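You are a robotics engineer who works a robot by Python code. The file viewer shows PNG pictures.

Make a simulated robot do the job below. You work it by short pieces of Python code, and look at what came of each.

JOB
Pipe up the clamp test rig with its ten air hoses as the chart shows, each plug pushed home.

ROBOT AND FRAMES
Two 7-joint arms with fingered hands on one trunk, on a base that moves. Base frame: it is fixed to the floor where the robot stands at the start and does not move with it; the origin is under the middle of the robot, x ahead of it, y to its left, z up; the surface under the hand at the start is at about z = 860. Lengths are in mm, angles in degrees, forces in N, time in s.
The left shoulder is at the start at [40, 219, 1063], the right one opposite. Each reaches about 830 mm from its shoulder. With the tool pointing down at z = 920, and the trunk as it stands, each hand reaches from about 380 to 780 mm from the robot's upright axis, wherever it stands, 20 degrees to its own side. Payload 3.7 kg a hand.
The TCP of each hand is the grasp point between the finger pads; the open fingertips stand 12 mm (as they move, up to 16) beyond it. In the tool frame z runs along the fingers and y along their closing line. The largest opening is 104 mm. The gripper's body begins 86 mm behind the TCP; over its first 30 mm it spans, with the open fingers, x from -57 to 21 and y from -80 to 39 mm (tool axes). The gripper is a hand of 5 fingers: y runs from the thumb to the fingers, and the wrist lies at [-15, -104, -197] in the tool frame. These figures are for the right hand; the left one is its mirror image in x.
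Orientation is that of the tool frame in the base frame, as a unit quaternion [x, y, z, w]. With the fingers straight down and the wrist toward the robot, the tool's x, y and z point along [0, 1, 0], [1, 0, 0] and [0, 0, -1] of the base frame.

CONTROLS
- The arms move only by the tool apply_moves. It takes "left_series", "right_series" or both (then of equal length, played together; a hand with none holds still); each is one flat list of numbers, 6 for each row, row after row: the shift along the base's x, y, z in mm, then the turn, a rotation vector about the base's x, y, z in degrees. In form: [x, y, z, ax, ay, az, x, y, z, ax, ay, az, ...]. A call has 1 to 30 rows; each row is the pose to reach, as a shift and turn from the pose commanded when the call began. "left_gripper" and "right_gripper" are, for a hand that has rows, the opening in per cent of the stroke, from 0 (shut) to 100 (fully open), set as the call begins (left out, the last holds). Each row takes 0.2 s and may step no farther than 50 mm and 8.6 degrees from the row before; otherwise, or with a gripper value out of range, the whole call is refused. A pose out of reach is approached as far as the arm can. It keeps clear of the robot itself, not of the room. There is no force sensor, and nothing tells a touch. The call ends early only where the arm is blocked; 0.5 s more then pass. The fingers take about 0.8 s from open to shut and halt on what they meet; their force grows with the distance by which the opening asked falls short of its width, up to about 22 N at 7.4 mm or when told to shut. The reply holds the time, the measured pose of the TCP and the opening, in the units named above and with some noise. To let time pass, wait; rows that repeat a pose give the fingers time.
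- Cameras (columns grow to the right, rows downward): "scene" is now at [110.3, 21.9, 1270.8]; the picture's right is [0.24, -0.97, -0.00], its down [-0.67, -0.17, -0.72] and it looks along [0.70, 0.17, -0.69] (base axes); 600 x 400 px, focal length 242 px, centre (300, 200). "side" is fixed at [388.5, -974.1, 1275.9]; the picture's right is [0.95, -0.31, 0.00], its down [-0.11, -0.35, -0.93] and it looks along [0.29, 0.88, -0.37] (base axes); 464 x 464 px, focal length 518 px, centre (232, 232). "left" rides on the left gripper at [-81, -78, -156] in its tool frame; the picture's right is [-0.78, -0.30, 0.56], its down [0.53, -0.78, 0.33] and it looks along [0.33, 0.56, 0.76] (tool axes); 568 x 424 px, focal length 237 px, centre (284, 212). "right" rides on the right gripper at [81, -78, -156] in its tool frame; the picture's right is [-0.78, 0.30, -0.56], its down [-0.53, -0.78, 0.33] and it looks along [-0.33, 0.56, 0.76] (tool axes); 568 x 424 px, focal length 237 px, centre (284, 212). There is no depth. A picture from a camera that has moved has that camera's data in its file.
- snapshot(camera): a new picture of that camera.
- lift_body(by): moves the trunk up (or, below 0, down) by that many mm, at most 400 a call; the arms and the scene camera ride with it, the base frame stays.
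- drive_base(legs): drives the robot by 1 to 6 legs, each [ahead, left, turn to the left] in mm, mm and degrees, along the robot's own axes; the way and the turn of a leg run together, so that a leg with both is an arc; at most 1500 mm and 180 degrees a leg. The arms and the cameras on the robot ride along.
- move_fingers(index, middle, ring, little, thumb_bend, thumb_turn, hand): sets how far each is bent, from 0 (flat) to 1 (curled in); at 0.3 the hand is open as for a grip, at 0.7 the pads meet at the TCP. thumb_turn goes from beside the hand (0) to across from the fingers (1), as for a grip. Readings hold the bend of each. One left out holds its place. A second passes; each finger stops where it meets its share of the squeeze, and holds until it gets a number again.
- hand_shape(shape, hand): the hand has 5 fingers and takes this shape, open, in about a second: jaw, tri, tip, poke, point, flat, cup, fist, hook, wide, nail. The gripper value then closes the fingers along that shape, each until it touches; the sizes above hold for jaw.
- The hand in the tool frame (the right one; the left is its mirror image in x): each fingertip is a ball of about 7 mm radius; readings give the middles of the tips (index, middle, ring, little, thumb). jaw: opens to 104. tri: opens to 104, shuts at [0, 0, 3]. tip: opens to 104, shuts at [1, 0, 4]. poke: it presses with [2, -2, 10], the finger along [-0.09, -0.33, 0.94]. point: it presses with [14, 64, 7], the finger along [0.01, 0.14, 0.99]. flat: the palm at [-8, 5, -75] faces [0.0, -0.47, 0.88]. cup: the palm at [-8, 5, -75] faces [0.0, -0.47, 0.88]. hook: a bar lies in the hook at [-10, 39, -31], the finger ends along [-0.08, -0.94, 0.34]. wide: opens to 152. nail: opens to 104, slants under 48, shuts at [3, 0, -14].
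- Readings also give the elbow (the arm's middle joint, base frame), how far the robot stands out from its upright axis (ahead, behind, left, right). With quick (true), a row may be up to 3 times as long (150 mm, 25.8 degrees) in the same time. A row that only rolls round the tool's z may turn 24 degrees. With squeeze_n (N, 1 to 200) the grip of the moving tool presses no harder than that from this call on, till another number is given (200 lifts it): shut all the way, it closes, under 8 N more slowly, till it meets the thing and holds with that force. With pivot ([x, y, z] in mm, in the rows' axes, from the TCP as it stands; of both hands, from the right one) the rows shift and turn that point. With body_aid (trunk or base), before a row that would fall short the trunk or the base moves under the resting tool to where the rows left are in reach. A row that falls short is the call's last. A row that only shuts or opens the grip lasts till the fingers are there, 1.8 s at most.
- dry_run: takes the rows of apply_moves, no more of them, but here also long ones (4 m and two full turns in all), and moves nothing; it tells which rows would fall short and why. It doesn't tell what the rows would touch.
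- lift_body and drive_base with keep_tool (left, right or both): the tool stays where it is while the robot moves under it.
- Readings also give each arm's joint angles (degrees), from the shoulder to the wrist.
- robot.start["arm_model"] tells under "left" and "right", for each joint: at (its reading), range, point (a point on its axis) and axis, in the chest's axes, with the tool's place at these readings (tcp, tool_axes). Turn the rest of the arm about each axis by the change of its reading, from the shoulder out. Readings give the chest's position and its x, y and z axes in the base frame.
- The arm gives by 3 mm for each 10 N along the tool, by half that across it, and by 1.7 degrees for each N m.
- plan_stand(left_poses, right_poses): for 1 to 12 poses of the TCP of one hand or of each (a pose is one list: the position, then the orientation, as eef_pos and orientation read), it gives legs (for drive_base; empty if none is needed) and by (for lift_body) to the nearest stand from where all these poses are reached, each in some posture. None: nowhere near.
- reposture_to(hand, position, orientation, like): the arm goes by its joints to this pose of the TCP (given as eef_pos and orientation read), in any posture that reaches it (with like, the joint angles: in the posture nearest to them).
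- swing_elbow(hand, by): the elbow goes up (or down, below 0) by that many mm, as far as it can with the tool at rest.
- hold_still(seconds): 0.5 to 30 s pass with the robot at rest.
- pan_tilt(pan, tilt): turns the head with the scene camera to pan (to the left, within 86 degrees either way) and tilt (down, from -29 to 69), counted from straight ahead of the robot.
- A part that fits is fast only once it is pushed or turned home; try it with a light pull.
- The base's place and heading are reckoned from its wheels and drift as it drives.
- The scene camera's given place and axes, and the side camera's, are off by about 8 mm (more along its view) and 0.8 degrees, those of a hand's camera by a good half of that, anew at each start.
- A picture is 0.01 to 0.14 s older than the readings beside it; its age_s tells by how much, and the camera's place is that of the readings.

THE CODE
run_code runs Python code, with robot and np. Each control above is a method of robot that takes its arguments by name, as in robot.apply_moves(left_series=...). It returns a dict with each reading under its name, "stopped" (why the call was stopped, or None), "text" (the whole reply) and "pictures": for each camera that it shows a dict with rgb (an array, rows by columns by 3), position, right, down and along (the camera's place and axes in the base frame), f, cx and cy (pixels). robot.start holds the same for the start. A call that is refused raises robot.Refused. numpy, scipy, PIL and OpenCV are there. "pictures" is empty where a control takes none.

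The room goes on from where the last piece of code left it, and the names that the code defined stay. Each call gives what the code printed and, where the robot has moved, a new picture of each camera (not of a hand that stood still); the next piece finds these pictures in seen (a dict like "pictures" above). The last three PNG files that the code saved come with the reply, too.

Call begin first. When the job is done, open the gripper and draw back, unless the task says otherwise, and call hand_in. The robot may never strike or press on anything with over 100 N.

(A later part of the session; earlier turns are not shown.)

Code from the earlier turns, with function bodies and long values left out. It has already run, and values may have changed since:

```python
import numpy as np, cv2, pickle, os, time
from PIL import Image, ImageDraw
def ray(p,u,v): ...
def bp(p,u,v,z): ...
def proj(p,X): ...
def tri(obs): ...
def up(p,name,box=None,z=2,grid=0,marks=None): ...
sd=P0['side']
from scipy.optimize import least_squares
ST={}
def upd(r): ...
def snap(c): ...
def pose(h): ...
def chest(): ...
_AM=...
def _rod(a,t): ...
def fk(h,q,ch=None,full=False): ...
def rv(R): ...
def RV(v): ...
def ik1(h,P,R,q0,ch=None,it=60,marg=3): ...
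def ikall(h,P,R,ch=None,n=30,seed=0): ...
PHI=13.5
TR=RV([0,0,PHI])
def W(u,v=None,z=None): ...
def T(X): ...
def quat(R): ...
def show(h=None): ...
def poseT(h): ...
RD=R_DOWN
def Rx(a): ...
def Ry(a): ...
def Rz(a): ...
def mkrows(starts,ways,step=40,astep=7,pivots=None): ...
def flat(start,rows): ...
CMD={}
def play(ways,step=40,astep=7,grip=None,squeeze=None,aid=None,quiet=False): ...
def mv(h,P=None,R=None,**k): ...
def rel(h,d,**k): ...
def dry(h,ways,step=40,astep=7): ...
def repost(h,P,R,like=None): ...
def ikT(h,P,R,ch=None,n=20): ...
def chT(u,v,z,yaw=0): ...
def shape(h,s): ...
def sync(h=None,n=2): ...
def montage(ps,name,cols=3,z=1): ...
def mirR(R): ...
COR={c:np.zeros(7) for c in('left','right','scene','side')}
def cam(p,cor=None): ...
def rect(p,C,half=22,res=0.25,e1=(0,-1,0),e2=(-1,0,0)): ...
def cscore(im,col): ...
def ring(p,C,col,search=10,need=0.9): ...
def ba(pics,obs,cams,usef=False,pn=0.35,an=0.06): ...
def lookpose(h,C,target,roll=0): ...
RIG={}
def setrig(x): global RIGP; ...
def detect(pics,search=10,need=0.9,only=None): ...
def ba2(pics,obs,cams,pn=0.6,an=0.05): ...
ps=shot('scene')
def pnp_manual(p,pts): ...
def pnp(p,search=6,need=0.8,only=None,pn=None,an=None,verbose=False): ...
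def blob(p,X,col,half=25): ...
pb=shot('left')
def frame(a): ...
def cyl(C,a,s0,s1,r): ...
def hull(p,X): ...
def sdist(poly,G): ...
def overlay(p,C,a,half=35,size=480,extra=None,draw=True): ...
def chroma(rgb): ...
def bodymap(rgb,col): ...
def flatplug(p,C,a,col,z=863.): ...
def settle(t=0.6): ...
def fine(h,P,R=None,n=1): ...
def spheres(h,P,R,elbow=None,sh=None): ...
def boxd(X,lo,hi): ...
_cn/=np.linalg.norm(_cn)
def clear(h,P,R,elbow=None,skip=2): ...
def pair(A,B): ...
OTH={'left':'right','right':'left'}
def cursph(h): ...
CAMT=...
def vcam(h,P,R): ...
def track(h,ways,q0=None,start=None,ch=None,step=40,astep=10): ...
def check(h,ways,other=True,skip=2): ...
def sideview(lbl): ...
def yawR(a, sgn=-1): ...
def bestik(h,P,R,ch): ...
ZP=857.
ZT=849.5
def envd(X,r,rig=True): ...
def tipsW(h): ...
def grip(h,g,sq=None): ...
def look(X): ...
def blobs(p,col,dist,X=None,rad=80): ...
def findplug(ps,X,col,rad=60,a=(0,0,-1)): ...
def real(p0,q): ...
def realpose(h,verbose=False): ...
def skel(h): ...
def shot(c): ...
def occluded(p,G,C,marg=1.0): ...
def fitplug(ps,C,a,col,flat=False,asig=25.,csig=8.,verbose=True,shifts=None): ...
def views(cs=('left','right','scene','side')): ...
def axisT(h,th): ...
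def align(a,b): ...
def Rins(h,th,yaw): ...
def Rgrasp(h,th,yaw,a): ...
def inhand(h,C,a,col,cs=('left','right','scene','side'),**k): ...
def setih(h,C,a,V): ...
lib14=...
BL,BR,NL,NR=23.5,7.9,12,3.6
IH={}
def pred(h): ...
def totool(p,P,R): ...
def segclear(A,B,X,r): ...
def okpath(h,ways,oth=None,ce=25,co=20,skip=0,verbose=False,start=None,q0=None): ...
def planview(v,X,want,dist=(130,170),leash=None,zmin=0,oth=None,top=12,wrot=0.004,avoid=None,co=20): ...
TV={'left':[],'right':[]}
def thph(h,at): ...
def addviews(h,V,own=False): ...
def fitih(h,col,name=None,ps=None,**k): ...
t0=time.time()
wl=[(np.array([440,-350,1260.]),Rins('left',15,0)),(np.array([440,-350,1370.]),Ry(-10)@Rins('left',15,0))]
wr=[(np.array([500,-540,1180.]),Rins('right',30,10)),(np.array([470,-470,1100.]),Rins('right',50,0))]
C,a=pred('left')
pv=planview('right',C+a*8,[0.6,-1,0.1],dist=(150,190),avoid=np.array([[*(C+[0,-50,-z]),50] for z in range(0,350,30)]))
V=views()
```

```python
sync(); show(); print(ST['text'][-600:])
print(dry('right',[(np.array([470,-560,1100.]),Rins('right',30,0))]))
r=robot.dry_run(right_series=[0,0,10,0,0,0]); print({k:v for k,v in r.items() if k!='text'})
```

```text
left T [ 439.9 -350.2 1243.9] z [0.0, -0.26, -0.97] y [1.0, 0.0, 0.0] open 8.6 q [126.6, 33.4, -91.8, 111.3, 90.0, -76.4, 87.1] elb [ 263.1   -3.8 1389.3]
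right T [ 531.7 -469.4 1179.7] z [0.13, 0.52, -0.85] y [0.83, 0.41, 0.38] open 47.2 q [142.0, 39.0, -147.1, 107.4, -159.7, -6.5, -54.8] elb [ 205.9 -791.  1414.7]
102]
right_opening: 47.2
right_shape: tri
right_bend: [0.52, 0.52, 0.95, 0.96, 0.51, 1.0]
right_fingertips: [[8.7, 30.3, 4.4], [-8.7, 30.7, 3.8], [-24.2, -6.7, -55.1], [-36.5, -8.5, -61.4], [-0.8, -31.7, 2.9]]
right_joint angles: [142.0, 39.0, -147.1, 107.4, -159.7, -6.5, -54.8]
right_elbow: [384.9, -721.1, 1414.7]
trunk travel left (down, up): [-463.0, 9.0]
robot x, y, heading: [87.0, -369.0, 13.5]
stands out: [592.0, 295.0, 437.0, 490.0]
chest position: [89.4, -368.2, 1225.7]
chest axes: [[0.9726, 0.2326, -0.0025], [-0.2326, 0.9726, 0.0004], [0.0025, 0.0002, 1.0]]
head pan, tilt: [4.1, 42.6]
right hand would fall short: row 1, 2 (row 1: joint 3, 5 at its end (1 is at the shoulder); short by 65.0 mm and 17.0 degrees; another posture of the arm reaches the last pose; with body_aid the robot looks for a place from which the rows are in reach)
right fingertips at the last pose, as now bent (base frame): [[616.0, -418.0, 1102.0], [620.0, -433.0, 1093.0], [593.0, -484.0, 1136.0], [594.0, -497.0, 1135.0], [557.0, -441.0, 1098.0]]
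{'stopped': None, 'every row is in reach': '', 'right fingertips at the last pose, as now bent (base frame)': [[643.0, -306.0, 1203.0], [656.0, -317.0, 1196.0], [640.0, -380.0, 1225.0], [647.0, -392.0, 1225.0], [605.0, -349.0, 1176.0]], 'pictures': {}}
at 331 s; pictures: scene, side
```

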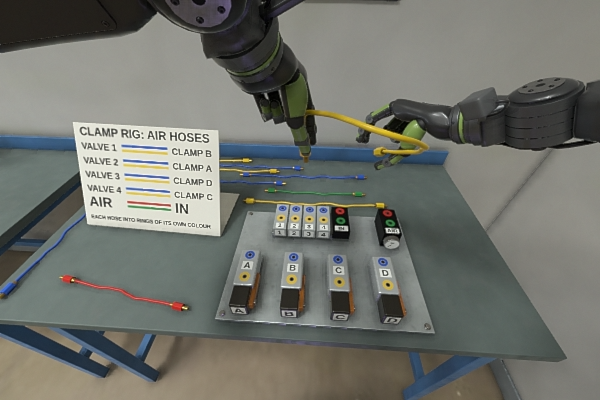

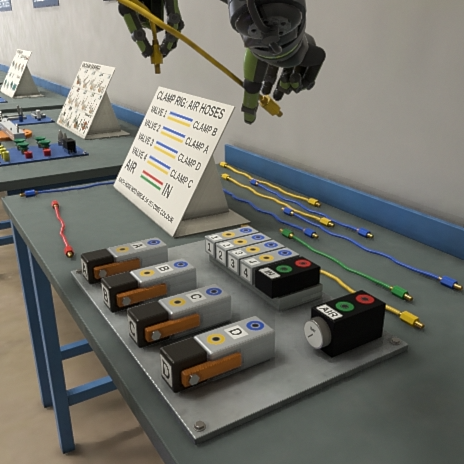

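```python
lib15=r'''
def play(ways,step=40,astep=7,grip=None,squeeze=None,aid=None,quiet=False,tol=9,pre=True):
    rows=mkrows({h:CMD[h] for h in ways},ways,step,astep)
    n=len(next(iter(rows.values())));r=None
    if pre and n>2:
        for h in ways:
            k=int(np.ceil(n/30));sub=rows[h][::-1][::k][::-1]
            t=robot.dry_run(**{h+'_series':flat(CMD[h],sub)})['text']
            if 'every row is in reach' not in t: raise RuntimeError('dry: '+t.split('\n')[0][:300])
    for i in range(0,n,30):
        kw={}
        for h in ways:
            kw[h+'_series']=flat(CMD[h],rows[h][i:i+30])
            if grip is not None and i==0:
                g=grip.get(h) if isinstance(grip,dict) else grip
                if g is not None: kw[h+'_gripper']=float(g)
        if squeeze is not None and i==0: kw['squeeze_n']=squeeze
        r=upd(robot.apply_moves(**kw))
        for h in ways: CMD[h]=rows[h][i:i+30][-1]
        bad=r['stopped']
        for h in ways:
            P,R=poseT(h);e=P-CMD[h][0];ea=rv(R@CMD[h][1].T)
            if np.linalg.norm(e)>tol or np.linalg.norm(ea)>4: bad=bad or '%s short %s %s q %s'%(h,e,ea,ST[h+'_joint angles'])
        if bad:
            sync(); raise RuntimeError('stopped: '+str(bad))
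    return r
def go(h,ways,ce=20,co=15,skip=0,**k):
    if isinstance(ways,tuple): ways=[ways]
    ways=[(np.asarray(P,float),R) for P,R in ways]
    if okpath(h,ways,ce=ce,co=co,skip=skip) is None:
        check(h,ways,skip=skip);okpath(h,ways,verbose=True); raise RuntimeError('path not clear')
    return play({h:ways},**k)
def go2(wl,wr,ce=20,co=15,**k):
    ways={'left':[(np.asarray(P,float),R) for P,R in wl],'right':[(np.asarray(P,float),R) for P,R in wr]}
    rows=mkrows(CMD,ways,50,12);tr={h:track(h,rows[h],step=99,astep=99) for h in ways}
    e=min(clear(h,P,R,el,0)[0] for h in tr for P,R,q,_,el in tr[h]);ik=max(t[3] for h in tr for t in tr[h])
    o=min(pair(spheres('left',a[0],a[1],a[4]),spheres('right',b[0],b[1],b[4]))[0] for a,b in zip(tr['left'],tr['right']))
    if e<ce or o<co or ik>2: raise RuntimeError('path not clear env %s other %s ik %s'%(e,o,ik))
    return play(ways,**k)
def jcheck(h,q1):
    q0=np.array(ST[h+'_joint angles']);out=[]
    for t in np.linspace(0,1,21):
        p,r,pts,_=fk(h,q0+(q1-q0)*t,None,True);P,R,el=T(p),TR.T@r,T(pts[3])
        out.append((clear(h,P,R,el,0)[0],pair(spheres(h,P,R,el),cursph(OTH[h]))[0],P))
    return min(o[0] for o in out),min(o[1] for o in out)
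def rp(h,P,R,like,ce=40,co=30):
    P=np.asarray(P,float);q,e,pts=ik1(h,W(P),TR@R,like)
    c=jcheck(h,q);print('repost',q,round(e,1),c)
    if e>1 or c[0]<ce or c[1]<co: raise RuntimeError('repost not clear')
    repost(h,P,R,q);sync(h);show(h)
'''
open('lib15.py','w').write(lib15); exec(lib15)
go('left',[([440,-300,1300],Rins('left',15,0)),([440,-280,1390],Ry(-10)@Rins('left',15,0))],step=20)
settle(); a_=shot('scene')
P,R=CMD['right']; go('right',(P+[0,-60,0],R))
settle(); up(a_,'a.png',None,1)
```

```text
right ikerr 19.1 env (250.4, 'air', 1) other (253.3, (17, 1)) q [ 138.3   50.2 -146.   105.1 -163.   -11.9  -61.4] elb [ 190.8 -834.7 1373.2]
Traceback (most recent call last):
  File "code47", line 56, in <module>
    P,R=CMD['right']; go('right',(P+[0,-60,0],R))
                      ~~^^^^^^^^^^^^^^^^^^^^^^^^^
RuntimeError: path not clear
at 334 s; pictures: scene, left, side
```

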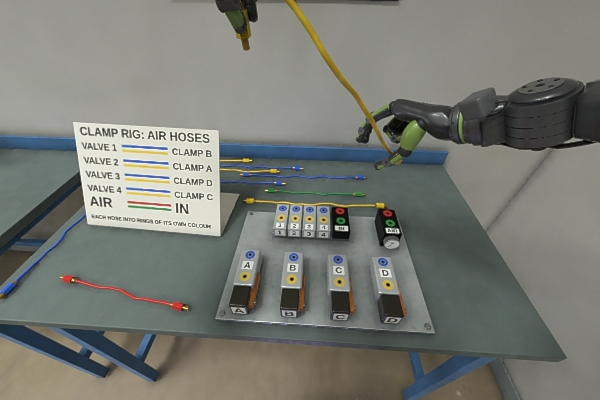

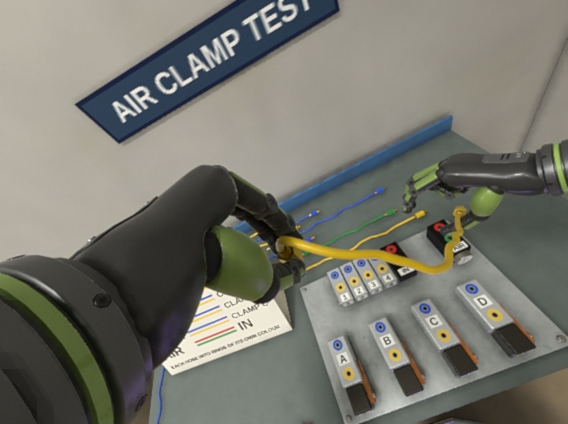

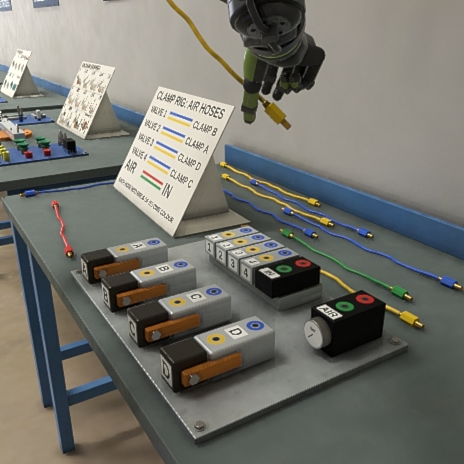

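```python
rp('right',[470,-640,1130],Rins('right',15,0),[80,50,-60,100,-110,70,-120])
look([450,-380,1200]); settle(2)
TV['left']=[]; V=views(); print(addviews('left',V)); 
if TV['left']: fitih('left','y','a.png')
```

```text
repost [  78.4   69.8  -58.   116.3 -101.8   75.2 -129.5] 0.0 (213.6, 197.3)
right T [ 468.1 -639.8 1130.4] z [0.0, 0.27, -0.96] y [1.0, -0.0, -0.0] open 47.2 q [78.2, 70.2, -57.3, 116.9, -101.6, 75.4, -129.0] elb [ 160.4 -890.8 1213.2]
['scene']
left in tool [ -51.6 -128.4  -29. ] tip [ -39.1 -109.7  -21.5] th 59.0 ph 52.1 open 7.7 ['scene']
at 342 s; pictures: scene, right, side, a.png
```

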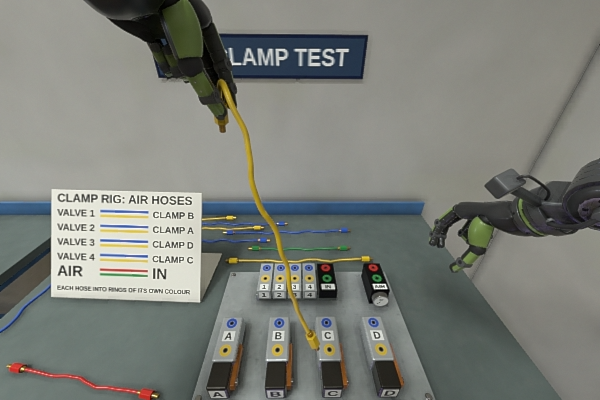

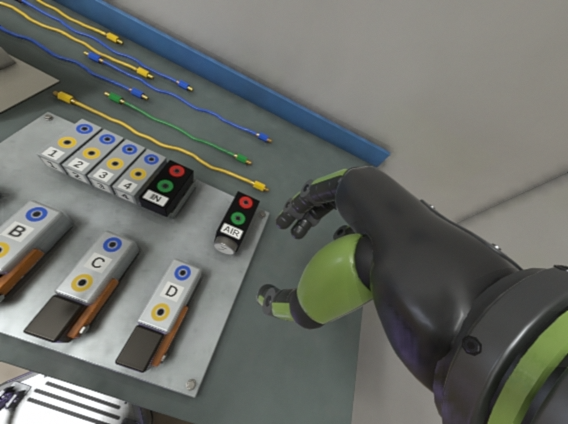

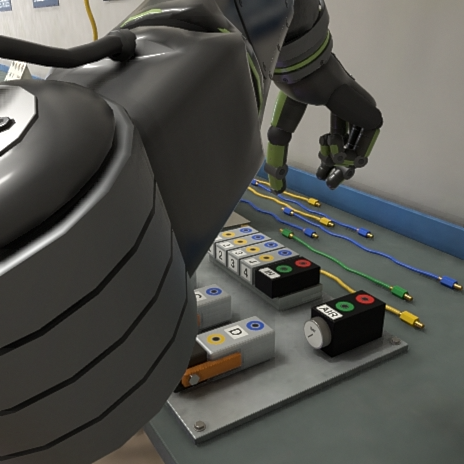

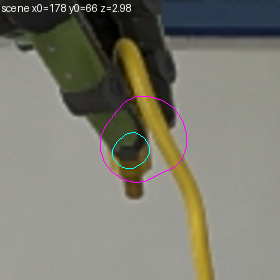

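```python
IH['left']=(np.array([1.8,-1.5,7.5]),axisT('left',8))
V=views(('scene','right','left'))
print(blobs(V['scene'],'y',400,None)[:12])
w=[([500,-150,1350],Ry(-10)@Rins('left',5,0)),([520,-20,1260],Rins('left',-15,0))]
go('left',w,step=25); look([450,0,1000]); settle(); show('left')
```

```text
[(np.float64(221.55438459536822), np.float64(105.52333246595542), np.float64(1161.7812732490167)), (np.float64(237.28531073446325), np.float64(216.74223163841808), np.float64(142.69080431265573)), (np.float64(249.5), np.float64(250.66666666666666), np.float64(87.06557551280687)), (np.float64(249.80101394169836), np.float64(260.4309252217998), np.float64(159.015599721307)), (np.float64(365.60748002904865), np.float64(259.0468409586056), np.float64(138.76076097353595)), (np.float64(233.00456253354807), np.float64(260.50107353730544), np.float64(187.73514719948983)), (np.float64(259.70936329588017), np.float64(352.76816479400753), np.float64(538.1136264333203))]
left T [ 520.4  -19.8 1257.2] z [0.0, 0.26, -0.97] y [1.0, 0.0, 0.0] open 7.1 q [126.9, 57.2, -97.8, 92.8, 79.2, -88.3, 27.4] elb [ 191.8   98.2 1338.8]
at 354 s; pictures: scene, left, side
```

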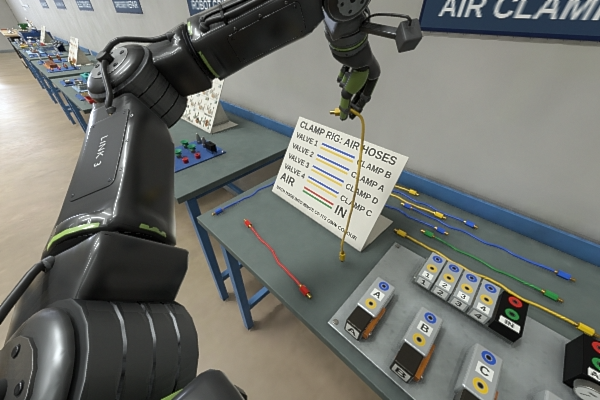

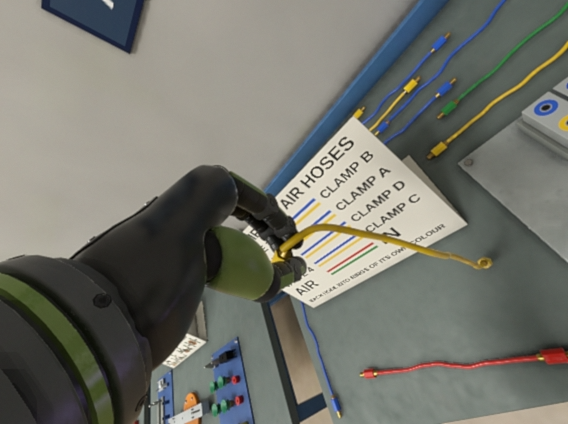

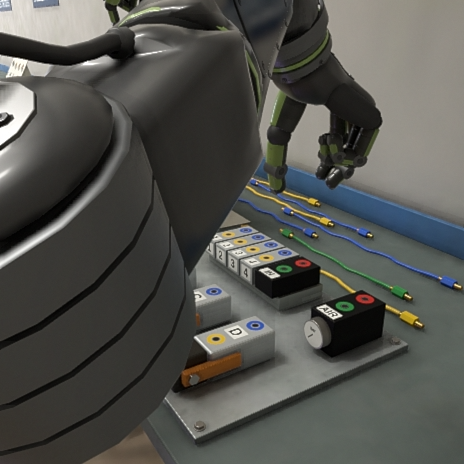

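```python
print(ST['left_opening'],ST['left_fingertips'])
C,a=pred('left')
montage([overlay(shot(c),C,a,45,480,tipsW('left')[[0,1,4]]) for c in ('left','scene')],'a.png')
```

```text
7.1 [[-8.9, 5.4, 2.8], [8.5, 10.3, 4.8], [24.8, -4.0, -65.2], [36.8, -6.0, -69.6], [-1.7, -13.0, 3.3]]
at 356 s; pictures: a.png
```

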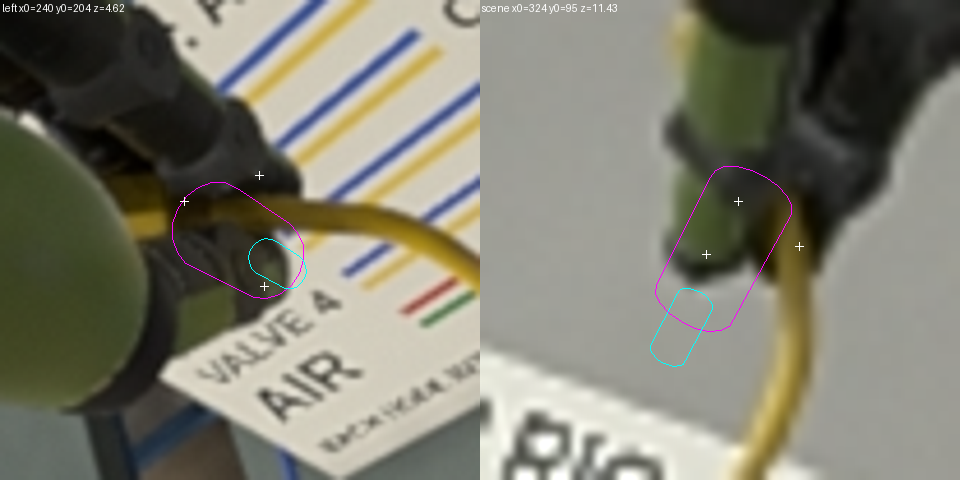

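```python
w=[([510,30,1190],Rins('left',-15,0)),([490,150,1080],Rins('left',-10,0)),([470,260,960],Rins('left',-5,-10)),([460,300,885],Rins('left',0,-10))]
go('left',w,step=20,ce=10); look([450,100,900]); settle(); show('left')
```

```text
left T [458.7 301.8 884.9] z [-0.0, 0.0, -1.0] y [0.98, -0.17, -0.0] open 0.0 q [70.5, 67.6, -100.1, 27.0, 149.5, -53.2, -71.8] elb [ 172.1  129.7 1173.8]
at 364 s; pictures: scene, left, side
```

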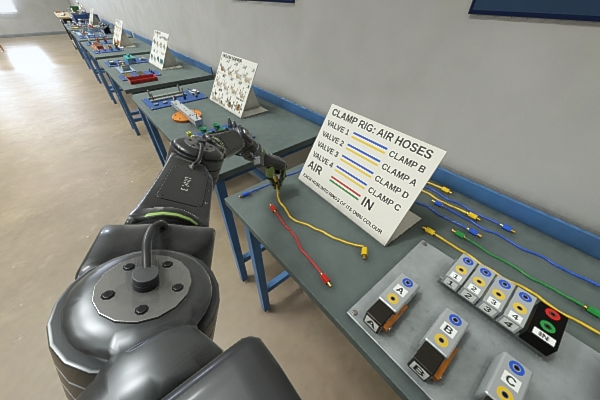

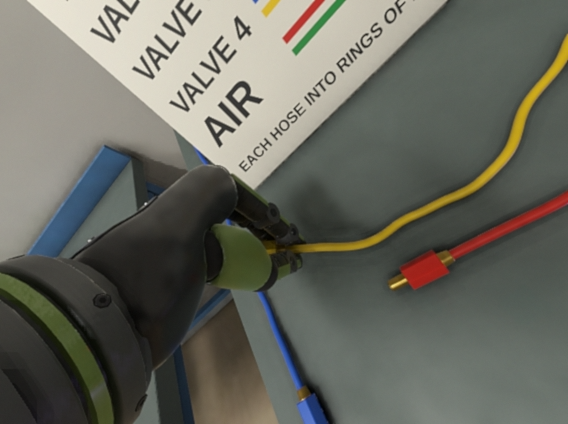

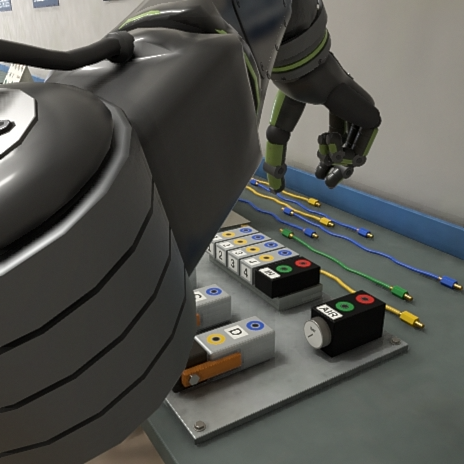

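```python
rel('left',[0,0,-17],step=10); grip('left',35); settle(); rel('left',[0,0,60],step=20)
go('left',[([430,100,1100],RD),([380,-130,1280],Ry(-20)@RD)])
shape('right','nail'); grip('right',30)
go('right',[([600,-520,1150],Ry(-10)@RD),([720,-400,1150],Rz(10)@Ry(-25)@RD)])
look([800,-300,900]); settle(); V=views(('right','scene','side'))
im,X=rect(V['right'],[850,-300,ZP],(400,170),0.5); im=Image.fromarray(im); d=ImageDraw.Draw(im)
for u in range(700,1020,50): d.text((2,(850+170-u)*2-5),str(u),fill=(255,0,255))
for v in range(100,-700,-100): d.text(((100-v)*2,2),'|'+str(v),fill=(255,0,255))
im.save('a.png')
```

```text
at 381 s; pictures: scene, right, left, side, a.png
```

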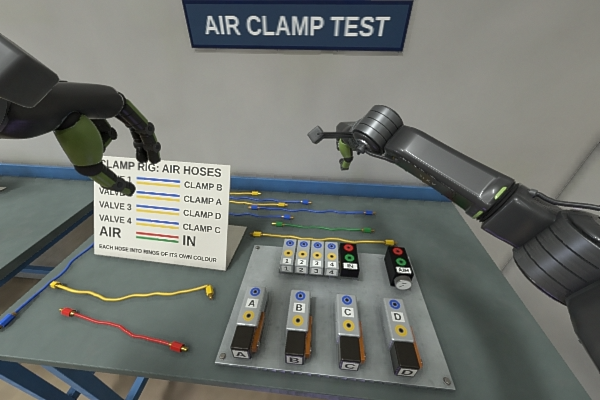

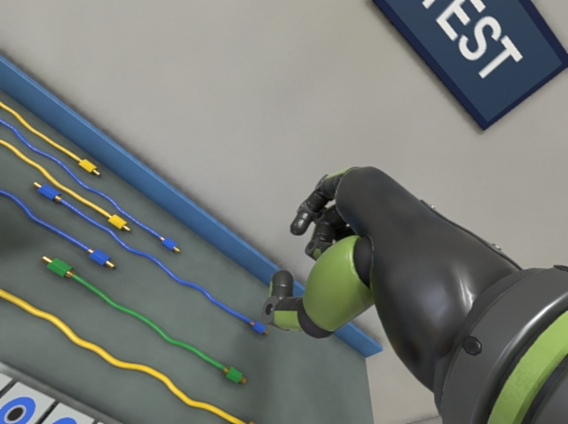

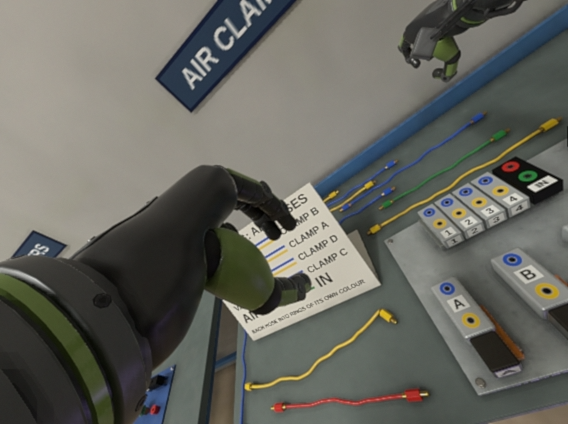

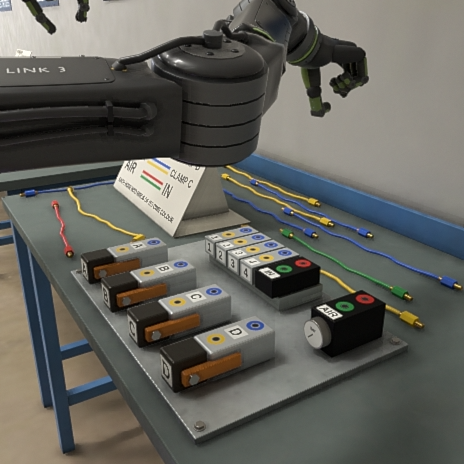

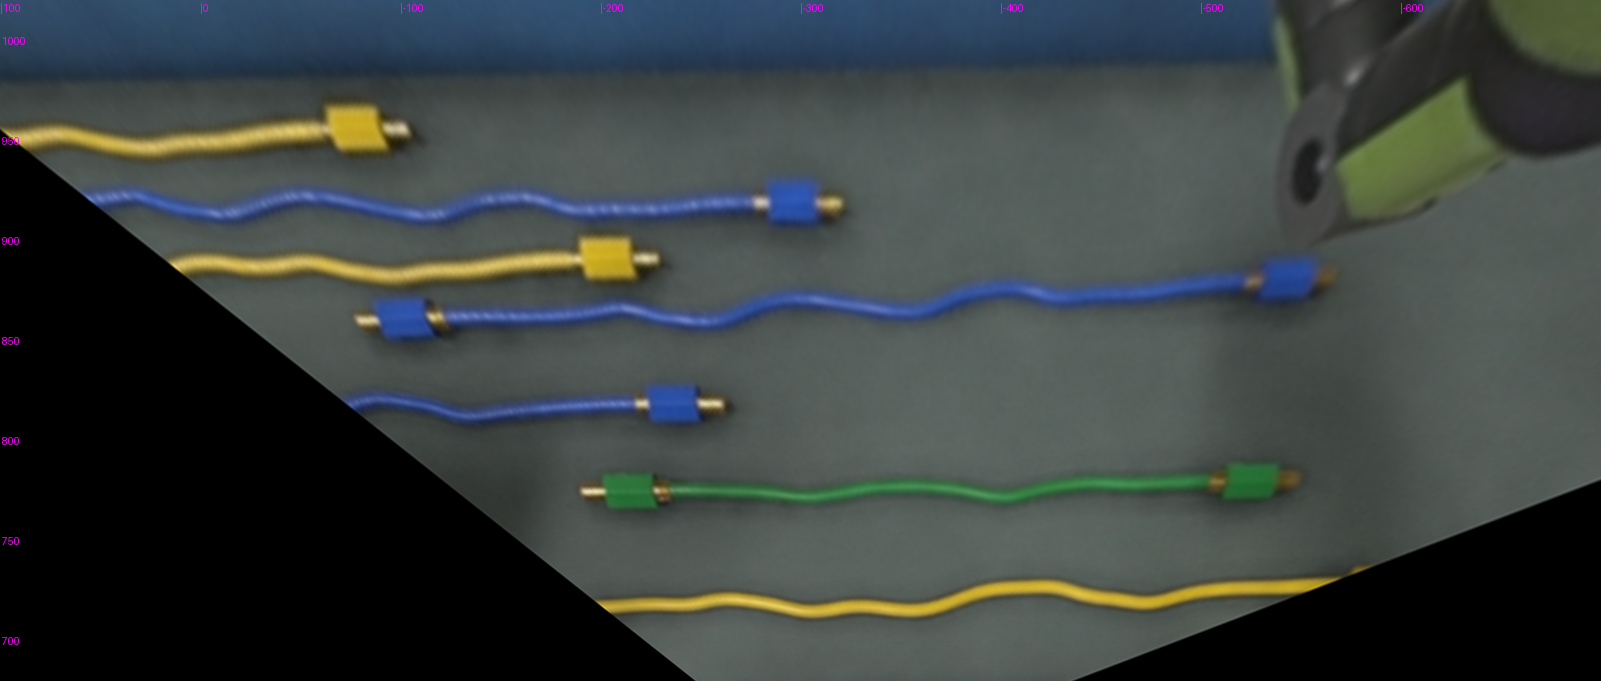

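```python
q=cam(pb)
def onv(q,u,v_,vv):
    d=ray(q,u,v_);return q['position']+d*(vv-q['position'][1])/d[1]
for hw in (100,115,130):
    print(hw,'far corner',onv(q,390,53,-378-hw),'near corner',onv(q,490,155,-378+hw),'| link top',onv(q,488,187,-378+hw*0.8),'link bottom',onv(q,487,245,-378+hw*0.8),'far link',onv(q,425,105,-378-hw*0.8),onv(q,445,180,-378-hw*0.8))
print('right edge',bp(q,261,65,ZT),bp(q,33,84,ZT),'front edge',bp(q,330,420,ZT))
sc_=cam(ps); print('leg foot',bp(sc_,404,373,0),bp(sc_,420,340,ZT*0+500),'left leg',bp(sc_,143,376,0),bp(sc_,133,362,0))
def stand(h,P,Rs,chs):
    for ch in chs:
        o=[]
        for R in Rs:
            s_=[x for x in ikT(h,np.array(P,float),R,chT(*ch),n=8)]
            s_=[(round(x[0]),clear(h,np.array(P,float),R,T(x[2]),15)[:2],x[1].round()[[3,5]].tolist()) for x in s_]
            o.append(max(s_,key=lambda a:min(a[0],a[1][0])) if s_ else None)
        print(P,ch,o)
stand('right',[891,-202,843],[RD],[(200,-150,1130),(200,-100,1130),(180,-100,1130),(200,-100,1160)])
stand('right',[919,-295,843],[RD],[(200,-150,1130),(220,-150,1130),(220,-150,1160)])
stand('right',[950,-50,865],[Ry(-30)@RD,Rz(20)@Ry(-30)@RD],[(200,-100,1130),(220,-100,1130),(200,0,1130)])
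stand('right',[880,-830,843],[RD],[(200,-430,1130),(180,-450,1130)])
```

```text
100 far corner [ 113. -478. 1028.] near corner [  30.6 -278.   972.7] | link top [ -54.7 -298.   869.8] link bottom [-254.6 -298.   591.4] far link [  19.4 -458.   940.1] [-155.2 -458.   702.7]
115 far corner [ 104.8 -493.  1021.8] near corner [  52.3 -263.   988.5] | link top [ -34.5 -286.   886.7] link bottom [-224.1 -286.   622.5] far link [   9.7 -470.   932.3] [-170.2 -470.   687.6]
130 far corner [  96.5 -508.  1015.6] near corner [  74.  -248.  1004.3] | link top [ -14.2 -274.   903.5] link bottom [-193.6 -274.   653.6] far link [  -0.1 -482.   924.4] [-185.3 -482.   672.5]
right edge [ 313.1 -898.5  849.5] [1009.5 -891.7  849.5] front edge [300.6 -21.9 849.5]
leg foot [ 354.7 -861.7    0. ] [ 356.7 -758.7  500. ] left leg [336.8 340.    0. ] [390.8 412.3   0. ]
[891, -202, 843] (200, -150, 1130) [(30, (26.0, 'chart'), [46.0, 59.0])]
[891, -202, 843] (200, -100, 1130) [(30, (26.0, 'chart'), [52.0, 61.0])]
[891, -202, 843] (180, -100, 1130) [(30, (26.0, 'chart'), [41.0, 43.0])]
[891, -202, 843] (200, -100, 1160) [(29, (26.0, 'chart'), [49.0, 57.0])]
[919, -295, 843] (200, -150, 1130) [(31, (103.0, 'table'), [40.0, 42.0])]
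[919, -295, 843] (220, -150, 1130) [(30, (103.0, 'table'), [51.0, 42.0])]
[919, -295, 843] (220, -150, 1160) [(33, (39.4, 'valves'), [48.0, -63.0])]
[950, -50, 865] (200, -100, 1130) [(5, (-58.2, 'chart'), [29.0, 40.0]), (16, (-30.9, 'chart'), [37.0, -27.0])]
[950, -50, 865] (220, -100, 1130) [(11, (-58.2, 'chart'), [43.0, 41.0]), (18, (-30.9, 'chart'), [48.0, -32.0])]
[950, -50, 865] (200, 0, 1130) [(3, (-58.2, 'chart'), [52.0, 41.0]), (32, (-30.9, 'chart'), [52.0, -29.0])]
[880, -830, 843] (200, -430, 1130) [(43, (103.0, 'table'), [45.0, -54.0])]
[880, -830, 843] (180, -450, 1130) [(35, (103.0, 'table'), [37.0, -61.0])]
at 381 s; pictures: none, as the robot has not moved
```

```python
lib16=r'''
RIG0=np.array([629.5,-278.48,916.88,0.9])
def E(X):
    """as-surveyed coordinates -> present odometry coordinates"""
    X=np.asarray(X,float);return (X-RIG0[:3])@Rz(RIGP[3]-RIG0[3]).T+RIGP[:3]
def Ei(X):
    X=np.asarray(X,float);return (X-RIGP[:3])@Rz(RIGP[3]-RIG0[3])+RIG0[:3]
def envd(X,r,rig=True):
    X=Ei(X)
    D={'table':boxd(X,(295,-898,815),(1010,405,850)),'rim':boxd(X,(982,-898,850),(1010,405,912)),'wall':1030-X[:,0],'wallR':X[:,1]+1200}
    face=(X-[562,0,850])@_cn
    b_=np.maximum(np.maximum(face,X[:,0]-(770-(X[:,2]-850)*0.1)),X[:,2]-1122);vv=np.maximum(-100-X[:,1],X[:,1]-340)
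    D['chart']=np.where((b_>0)&(vv>0),np.hypot(b_,vv),np.maximum(b_,vv))
    if rig:
        D['valves']=boxd(X,(545,-470,850),(648,-258,917));D['air']=boxd(X,(548,-606,850),(652,-560,917))
        D['clamps']=np.min([boxd(X,(345,-216-110*i-28,850),(490,-216-110*i+23,905)) for i in range(4)],0)
    return {k:v-r for k,v in D.items()}
def relocate(cs=('scene',),search=14):
    ps=[shot(c) for c in cs];s_=shot('side')
    for it in range(2):
        ob=detect(ps,search if it==0 else 4,0.7)
        if len(ob)<3: print('relocate: too few rings',len(ob));return False
        qs=[cam(p) for p in ps];L=np.array([RIG[o[1]] for o in ob]);U=np.array([o[2] for o in ob])
        def f(x):
            X=np.r_[x[:2],RIG0[2]]+L@Rz(x[2]).T
            return np.concatenate([proj(qs[o[0]],Xi)-o[2] for o,Xi in zip(ob,X)])
        r=least_squares(f,RIGP[[0,1,3]],loss='soft_l1',f_scale=0.3)
        setrig([r.x[0],r.x[1],RIG0[2],r.x[2]])
    print('rig at',np.round(RIGP-RIG0,2).tolist(),'rings',len(ob),'rms',round(float(np.sqrt((r.fun**2).mean())),2),'base',Ei(basepos()))
    setside();return True
def setside():
    n=cam(dict(SIDE0,T=False,cam='side'),np.zeros(7));Rn=np.array([n['right'],n['down'],n['along']]).T
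    Rw=Rz(RIGP[3]-RIG0[3])@SIDET[1]
    COR['side']=np.r_[Rn.T@(E(SIDET[0])-n['position']),rv(Rn.T@Rw),0]
def basepos(): return T(np.r_[ST['robot x, y, heading'][:2],0])
def drive(u,v,keep=None,reloc=True):
    tgt=E([u,v,0]);tgt[2]=0;d=W(tgt-basepos());hd=ST['robot x, y, heading'][2]
    d=Rz(-hd)@d;turn=PHI+RIGP[3]-RIG0[3]-hd
    kw=dict(legs=[[float(d[0]),float(d[1]),float(turn if abs(turn)>1 else 0)]])
    if keep: kw['keep_tool']=keep
    r=upd(robot.drive_base(**kw))
    if r['stopped']: print('DRIVE STOPPED',r['stopped'])
    if reloc: look(E([560,-380,900]))
    settle(0.6);sync(n=1)
    if reloc: relocate()
def trunk(z):
    d=z-ST['chest position'][2]
    if abs(d)>4:
        r=upd(robot.lift_body(by=float(d)))
        if r['stopped']: print('LIFT STOPPED',r['stopped'])
        settle(0.5);sync(n=1)
def yawR(x): return Rz(np.degrees(np.arctan2(-x[0],x[1])))@RD
def noff(h): return np.array([2 if h=='right' else -2,-0.8,-14.3])
def flatplug(p,C,a,col,z=None):
    z=z or ZP;p=cam(p);C=np.array([C[0],C[1],z],float)
    b_=blobs(p,col,(C-p['position'])@p['along'],C,30)
    if b_: C=bp(p,b_[0][0],b_[0][1],z)
    else: print('no blob')
    C,a=fitplug([p],C,a,col,flat=True,verbose=False)
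    return fitplug([p],C,a,col,flat=True)
def hover(h,C,a,col,sgn,name='a.png',ce=15):
    """nail shape over a lying plug; tool x = sgn*a"""
    a=np.array([a[0],a[1],0.]);a/=np.linalg.norm(a);R=yawR(sgn*a);C=np.array([C[0],C[1],ZP])
    P=C-R@noff(h)+[0,0,55]-R[:,0]*(18 if h=='right' else -18)
    go(h,(P,R),ce=ce,grip=30);settle();sync(h,1)
    p=shot(h);q=pnp(p,4);C2,a2=flatplug(q,C,a,col);Pr,Rr=real(p,q)
    if name: montage([overlay(q,C2,a2,45,300)],name)
    return C2,a2
def nailpick(h,C,a,sgn,sq=8,lift=30):
    R=yawR(sgn*a);P=np.array([C[0],C[1],ZP])-R@noff(h)
    mv(h,P+[0,0,16],R,step=20);sync(h,1)
    for dz in (5,-1,-3,-5):
        mv(h,P+[0,0,dz],R,step=8);e=poseT(h)[0]-P
        if e[2]-dz>1.8 and dz<0: break
    print('down',dz,e);mv(h,P+[0,0,e[2]-0.5],R)
    grip(h,0,6);settle(0.5);rel(h,[0,0,lift],step=8);grip(h,0,sq)
    t=np.array(ST[h+'_fingertips']);print('open',ST[h+'_opening'],t[0],t[4])
    return t[0,1]-t[4,1]>22
def putdown(h,C,R,dz=4):
    P=np.array([C[0],C[1],ZP])-R@noff(h)
    mv(h,P+[0,0,dz],R,step=15);grip(h,30);rel(h,[0,0,70],step=20)
'''
open('lib16.py','w').write(lib16)
SIDE0={k:sd[k] for k in ('position','right','down','along','f','cx','cy')}
q=cam(sd); SIDET=(q['position'].copy(),np.array([q['right'],q['down'],q['along']]).T)
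exec(lib16); c0=COR['side'].copy(); setside(); print(c0,COR['side'])
rp('right',[520,-640,1100],RD,[70,45,-60,90,70,-70,50])
go('left',([330,-130,1250],Ry(-15)@RD))
trunk(1140); drive(170,-450); show()
```

```text
[-2.5  0.  -0.1 -0.4 -0.7 -0.1  0. ] [-2.5  0.  -0.1 -0.4 -0.7 -0.1  0. ]
repost [ 80.3  57.1 -62.1 108.6  63.5 -85.2  46.5] 0.0 (175.7, 232.5)
right T [ 519.9 -640.4 1100.4] z [0.0, 0.0, -1.0] y [1.0, 0.0, 0.0] open 30.2 q [81.7, 57.2, -62.5, 108.4, 64.5, -85.5, 46.2] elb [ 224.7 -855.  1193.5]
rig at [-0.43, 1.48, 0.0, 0.09] rings 20 rms 0.01 base [ 173.7 -450.8    0. ]
left T [ 502.4 -195.9 1177.8] z [0.26, 0.0, -0.97] y [0.97, 0.01, 0.26] open 35.7 q [130.1, 74.4, -72.8, 139.3, 92.1, -96.3, 64.7] elb [ 286.1   72.3 1207.9]
right T [ 693.8 -709.3 1029.3] z [0.0, 0.0, -1.0] y [1.0, 0.01, 0.0] open 30.2 q [82.2, 57.2, -62.9, 108.2, 64.7, -85.4, 46.2] elb [ 396.4 -923.7 1120.3]
at 395 s; pictures: scene, right, left, side
```

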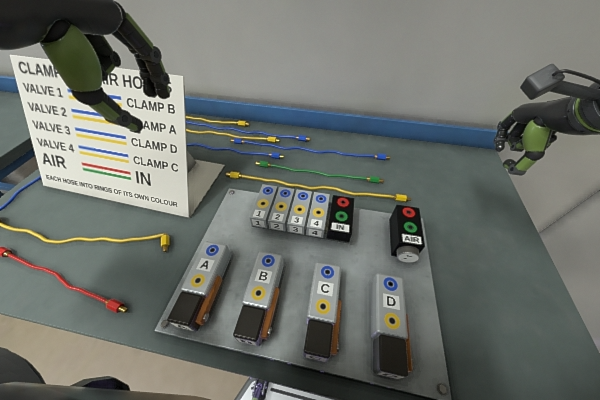

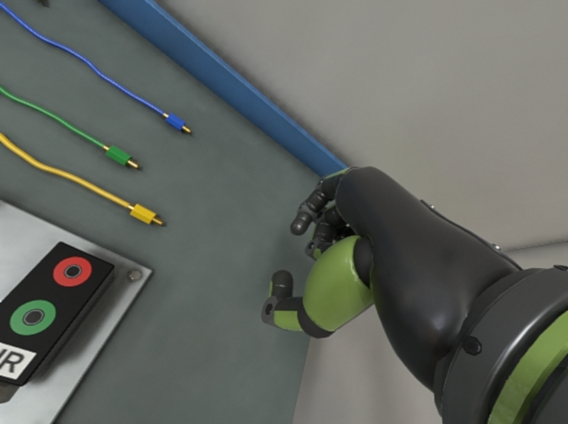

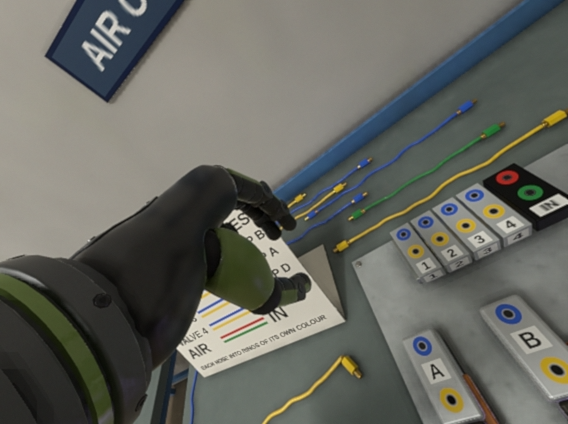

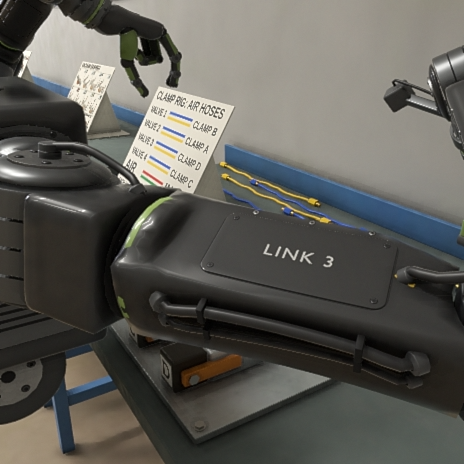

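```python
C,a=hover('right',E([728,-591,ZP]),[0,-1,0],'y',-1)
grip('right',27)
ok=nailpick('right',C,a,-1)
if ok:
    go('right',[(E([720,-660,875]),RD),(E([700,-745,870]),RD)],ce=5,step=20)
    putdown('right',E([700,-750,ZP]),RD)
    C,a=hover('right',E([780,-525,ZP]),[0,-1,0],'g',-1)
```

```text
plug [ 726.5 -590.3  857. ] [0.041, -0.999, 0.0] rms 0.07
down -1 [-0.3 -0.7  0.9]
open 9.8 [  3.2  11.5 -14.2] [  2.4 -14.1 -14.8]
plug [ 778.6 -523.9  857. ] [0.031, -1.0, 0.0] rms 0.054
at 414 s; pictures: scene, right, side, a.png
```

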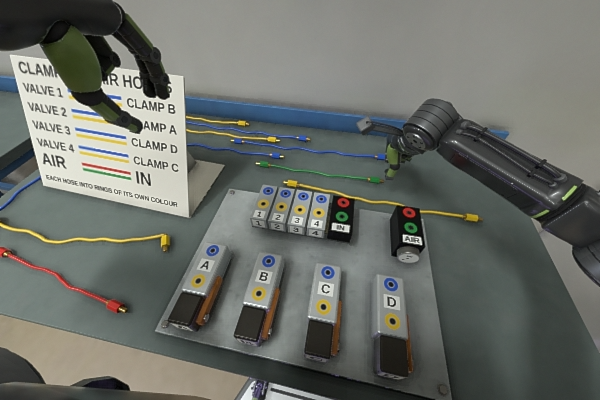

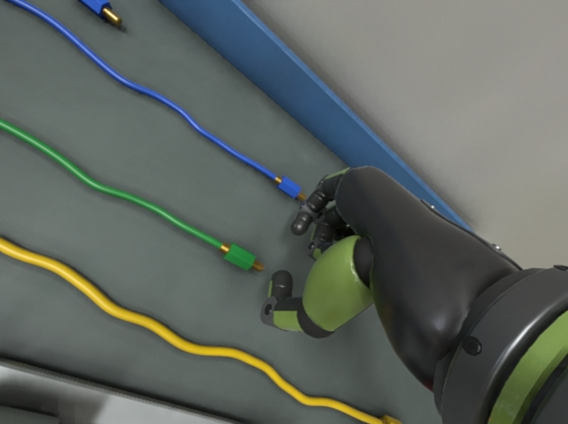

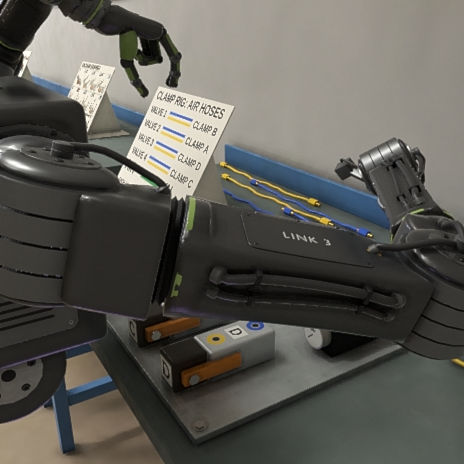

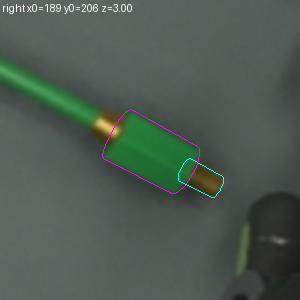

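```python
def stage(C,a,dst,mid=None):
    if not nailpick('right',C,a,-1): raise RuntimeError('missed')
    P=CMD['right'][0]; D=E([dst[0],dst[1],ZP])
    go('right',[([D[0],P[1]-0.35*(P[1]-D[1]),890],RD),([D[0],D[1]+8,865],RD)],ce=3,step=25)
    putdown('right',D,RD)
stage(C,a,(738,-830))
C,a=hover('right',E([881,-543,ZP]),[0,-1,0],'b',-1)
stage(C,a,(808,-830))
go('right',([700,-600,1050],RD))
```

```text
down -1 [ 1.  -0.1  1.4]
open 9.3 [  3.6   9.4 -14.2] [  2.1 -13.9 -15.5]
plug [ 878. -542.  857.] [0.055, -0.998, 0.0] rms 0.073
down -3 [-0.9 -1.   0.1]
open 6.4 [  3.3   9.1 -13.6] [  3.5 -13.4 -16.1]
at 451 s; pictures: scene, right, side, a.png
```

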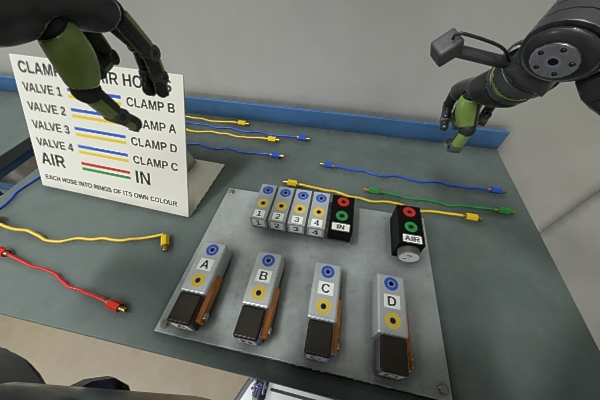

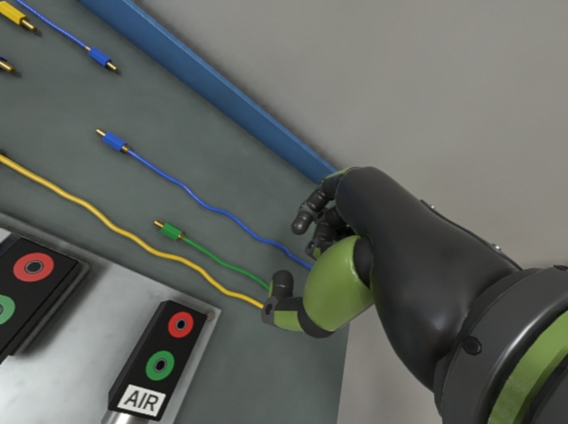

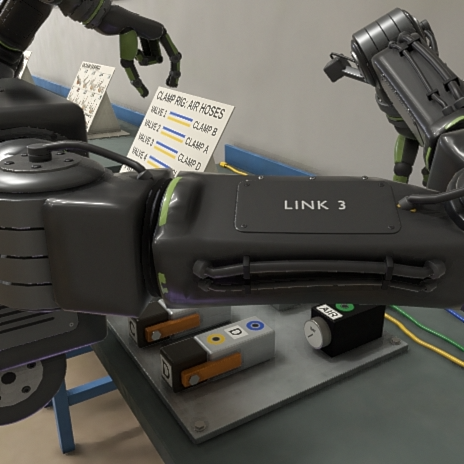

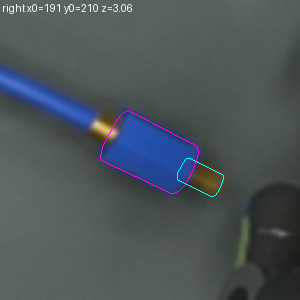

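```python
drive(230,-250)
C,a=hover('right',E([818,-236,ZP]),[0,-1,0],'b',-1)
if not nailpick('right',C,a,-1): raise RuntimeError('missed')
go('right',[(E([800,-330,900]),RD),(E([778,-500,900]),RD),(E([773,-742,868]),RD)],ce=3,step=25)
putdown('right',E([773,-750,ZP]),RD)
go('right',(E([820,-500,980]),RD))
C,a=hover('right',E([919,-295,ZP]),[0,-1,0],'b',-1); show('right')
```

```text
rig at [-2.35, 1.65, 0.0, 0.22] rings 20 rms 0.01 base [ 228.9 -247.1    0. ]
plug [ 814.7 -237.8  857. ] [0.014, -1.0, 0.0] rms 0.067
down -3 [ 0.9 -1.3  0.4]
open 11.2 [  4.1  12.3 -14. ] [  3.  -15.7 -15. ]
plug [ 915.2 -297.4  857. ] [0.004, -1.0, 0.0] rms 0.066
right T [ 917.9 -311.9  897.9] z [0.0, 0.0, -1.0] y [1.0, -0.0, 0.0] open 32.2 q [80.5, 11.9, -78.1, 54.4, 50.6, -65.2, 46.9] elb [ 580.4 -507.7 1086.9]
at 480 s; pictures: scene, right, left, side, a.png
```

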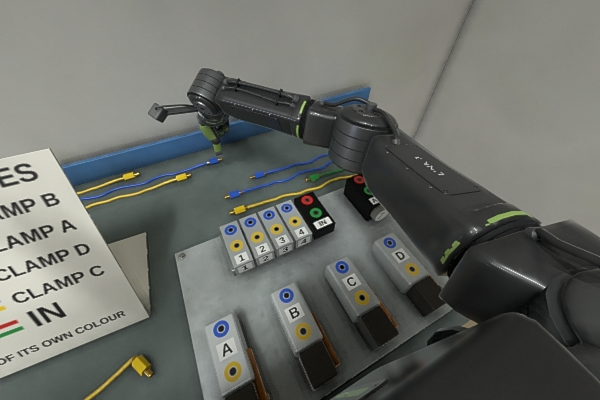

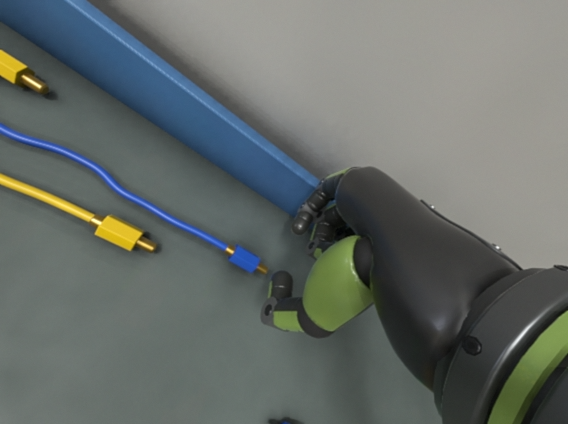

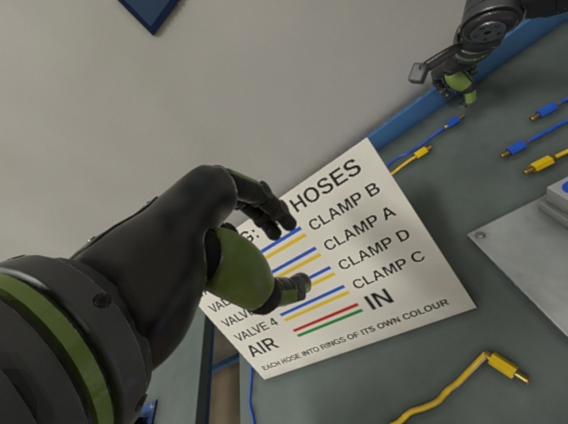

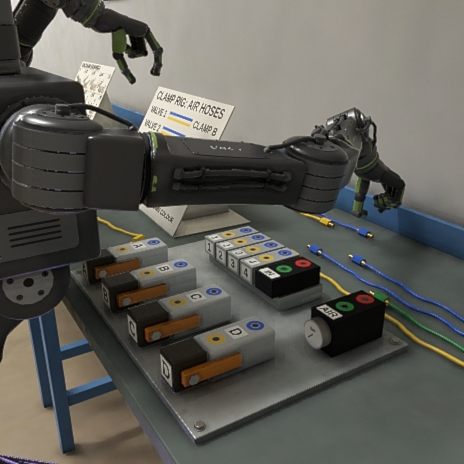

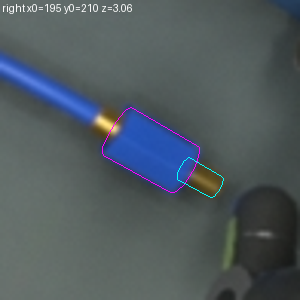

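```python
grip('right',23); print(ST['right_opening'],ST['right_fingertips'][::4])
if not nailpick('right',C+[-1.5,0,0],a,-1): raise RuntimeError('missed')
go('right',[(E([900,-380,890]),RD),(E([880,-520,890]),RD),(E([872,-680,890]),RD)],ce=3,step=25)
drive(230,-380,reloc=False); show('right')
go('right',[(E([872,-822,868]),RD)],ce=3,step=25)
putdown('right',E([872,-830,ZP]),RD)
go('right',(E([800,-600,1000]),RD))
drive(235,-190)
C,a=hover('right',E([889,-204,ZP]),[0,-1,0],'y',-1); show('right')
```

```text
24.0 [[2.5, 19.2, -12.2], [1.1, -20.8, -15.0]]
down -3 [0.7 1.7 0.5]
open 11.0 [  2.8  11.  -14.8] [  2.7 -13.6 -15.1]
right T [ 871.5 -805.6  889.2] z [0.0, 0.0, -1.0] y [1.0, 0.0, 0.0] open 10.1 q [75.0, 52.9, -71.3, 60.6, 74.3, -54.4, 7.9] elb [ 475.5 -834.9 1084.3]
rig at [-2.11, 2.54, 0.0, 0.42] rings 20 rms 0.02 base [ 228.6 -189.1    0. ]
no blob
plug [ 873.1 -201.7  857. ] [-0.089, -0.996, 0.0] rms 0.482
right T [ 885.6 -217.4  895.8] z [0.0, -0.0, -1.0] y [1.0, -0.0, 0.0] open 31.5 q [81.0, 12.2, -80.4, 64.5, 48.4, -70.9, 56.5] elb [ 581.8 -453.4 1086.9]
at 512 s; pictures: scene, right, left, side, a.png
```

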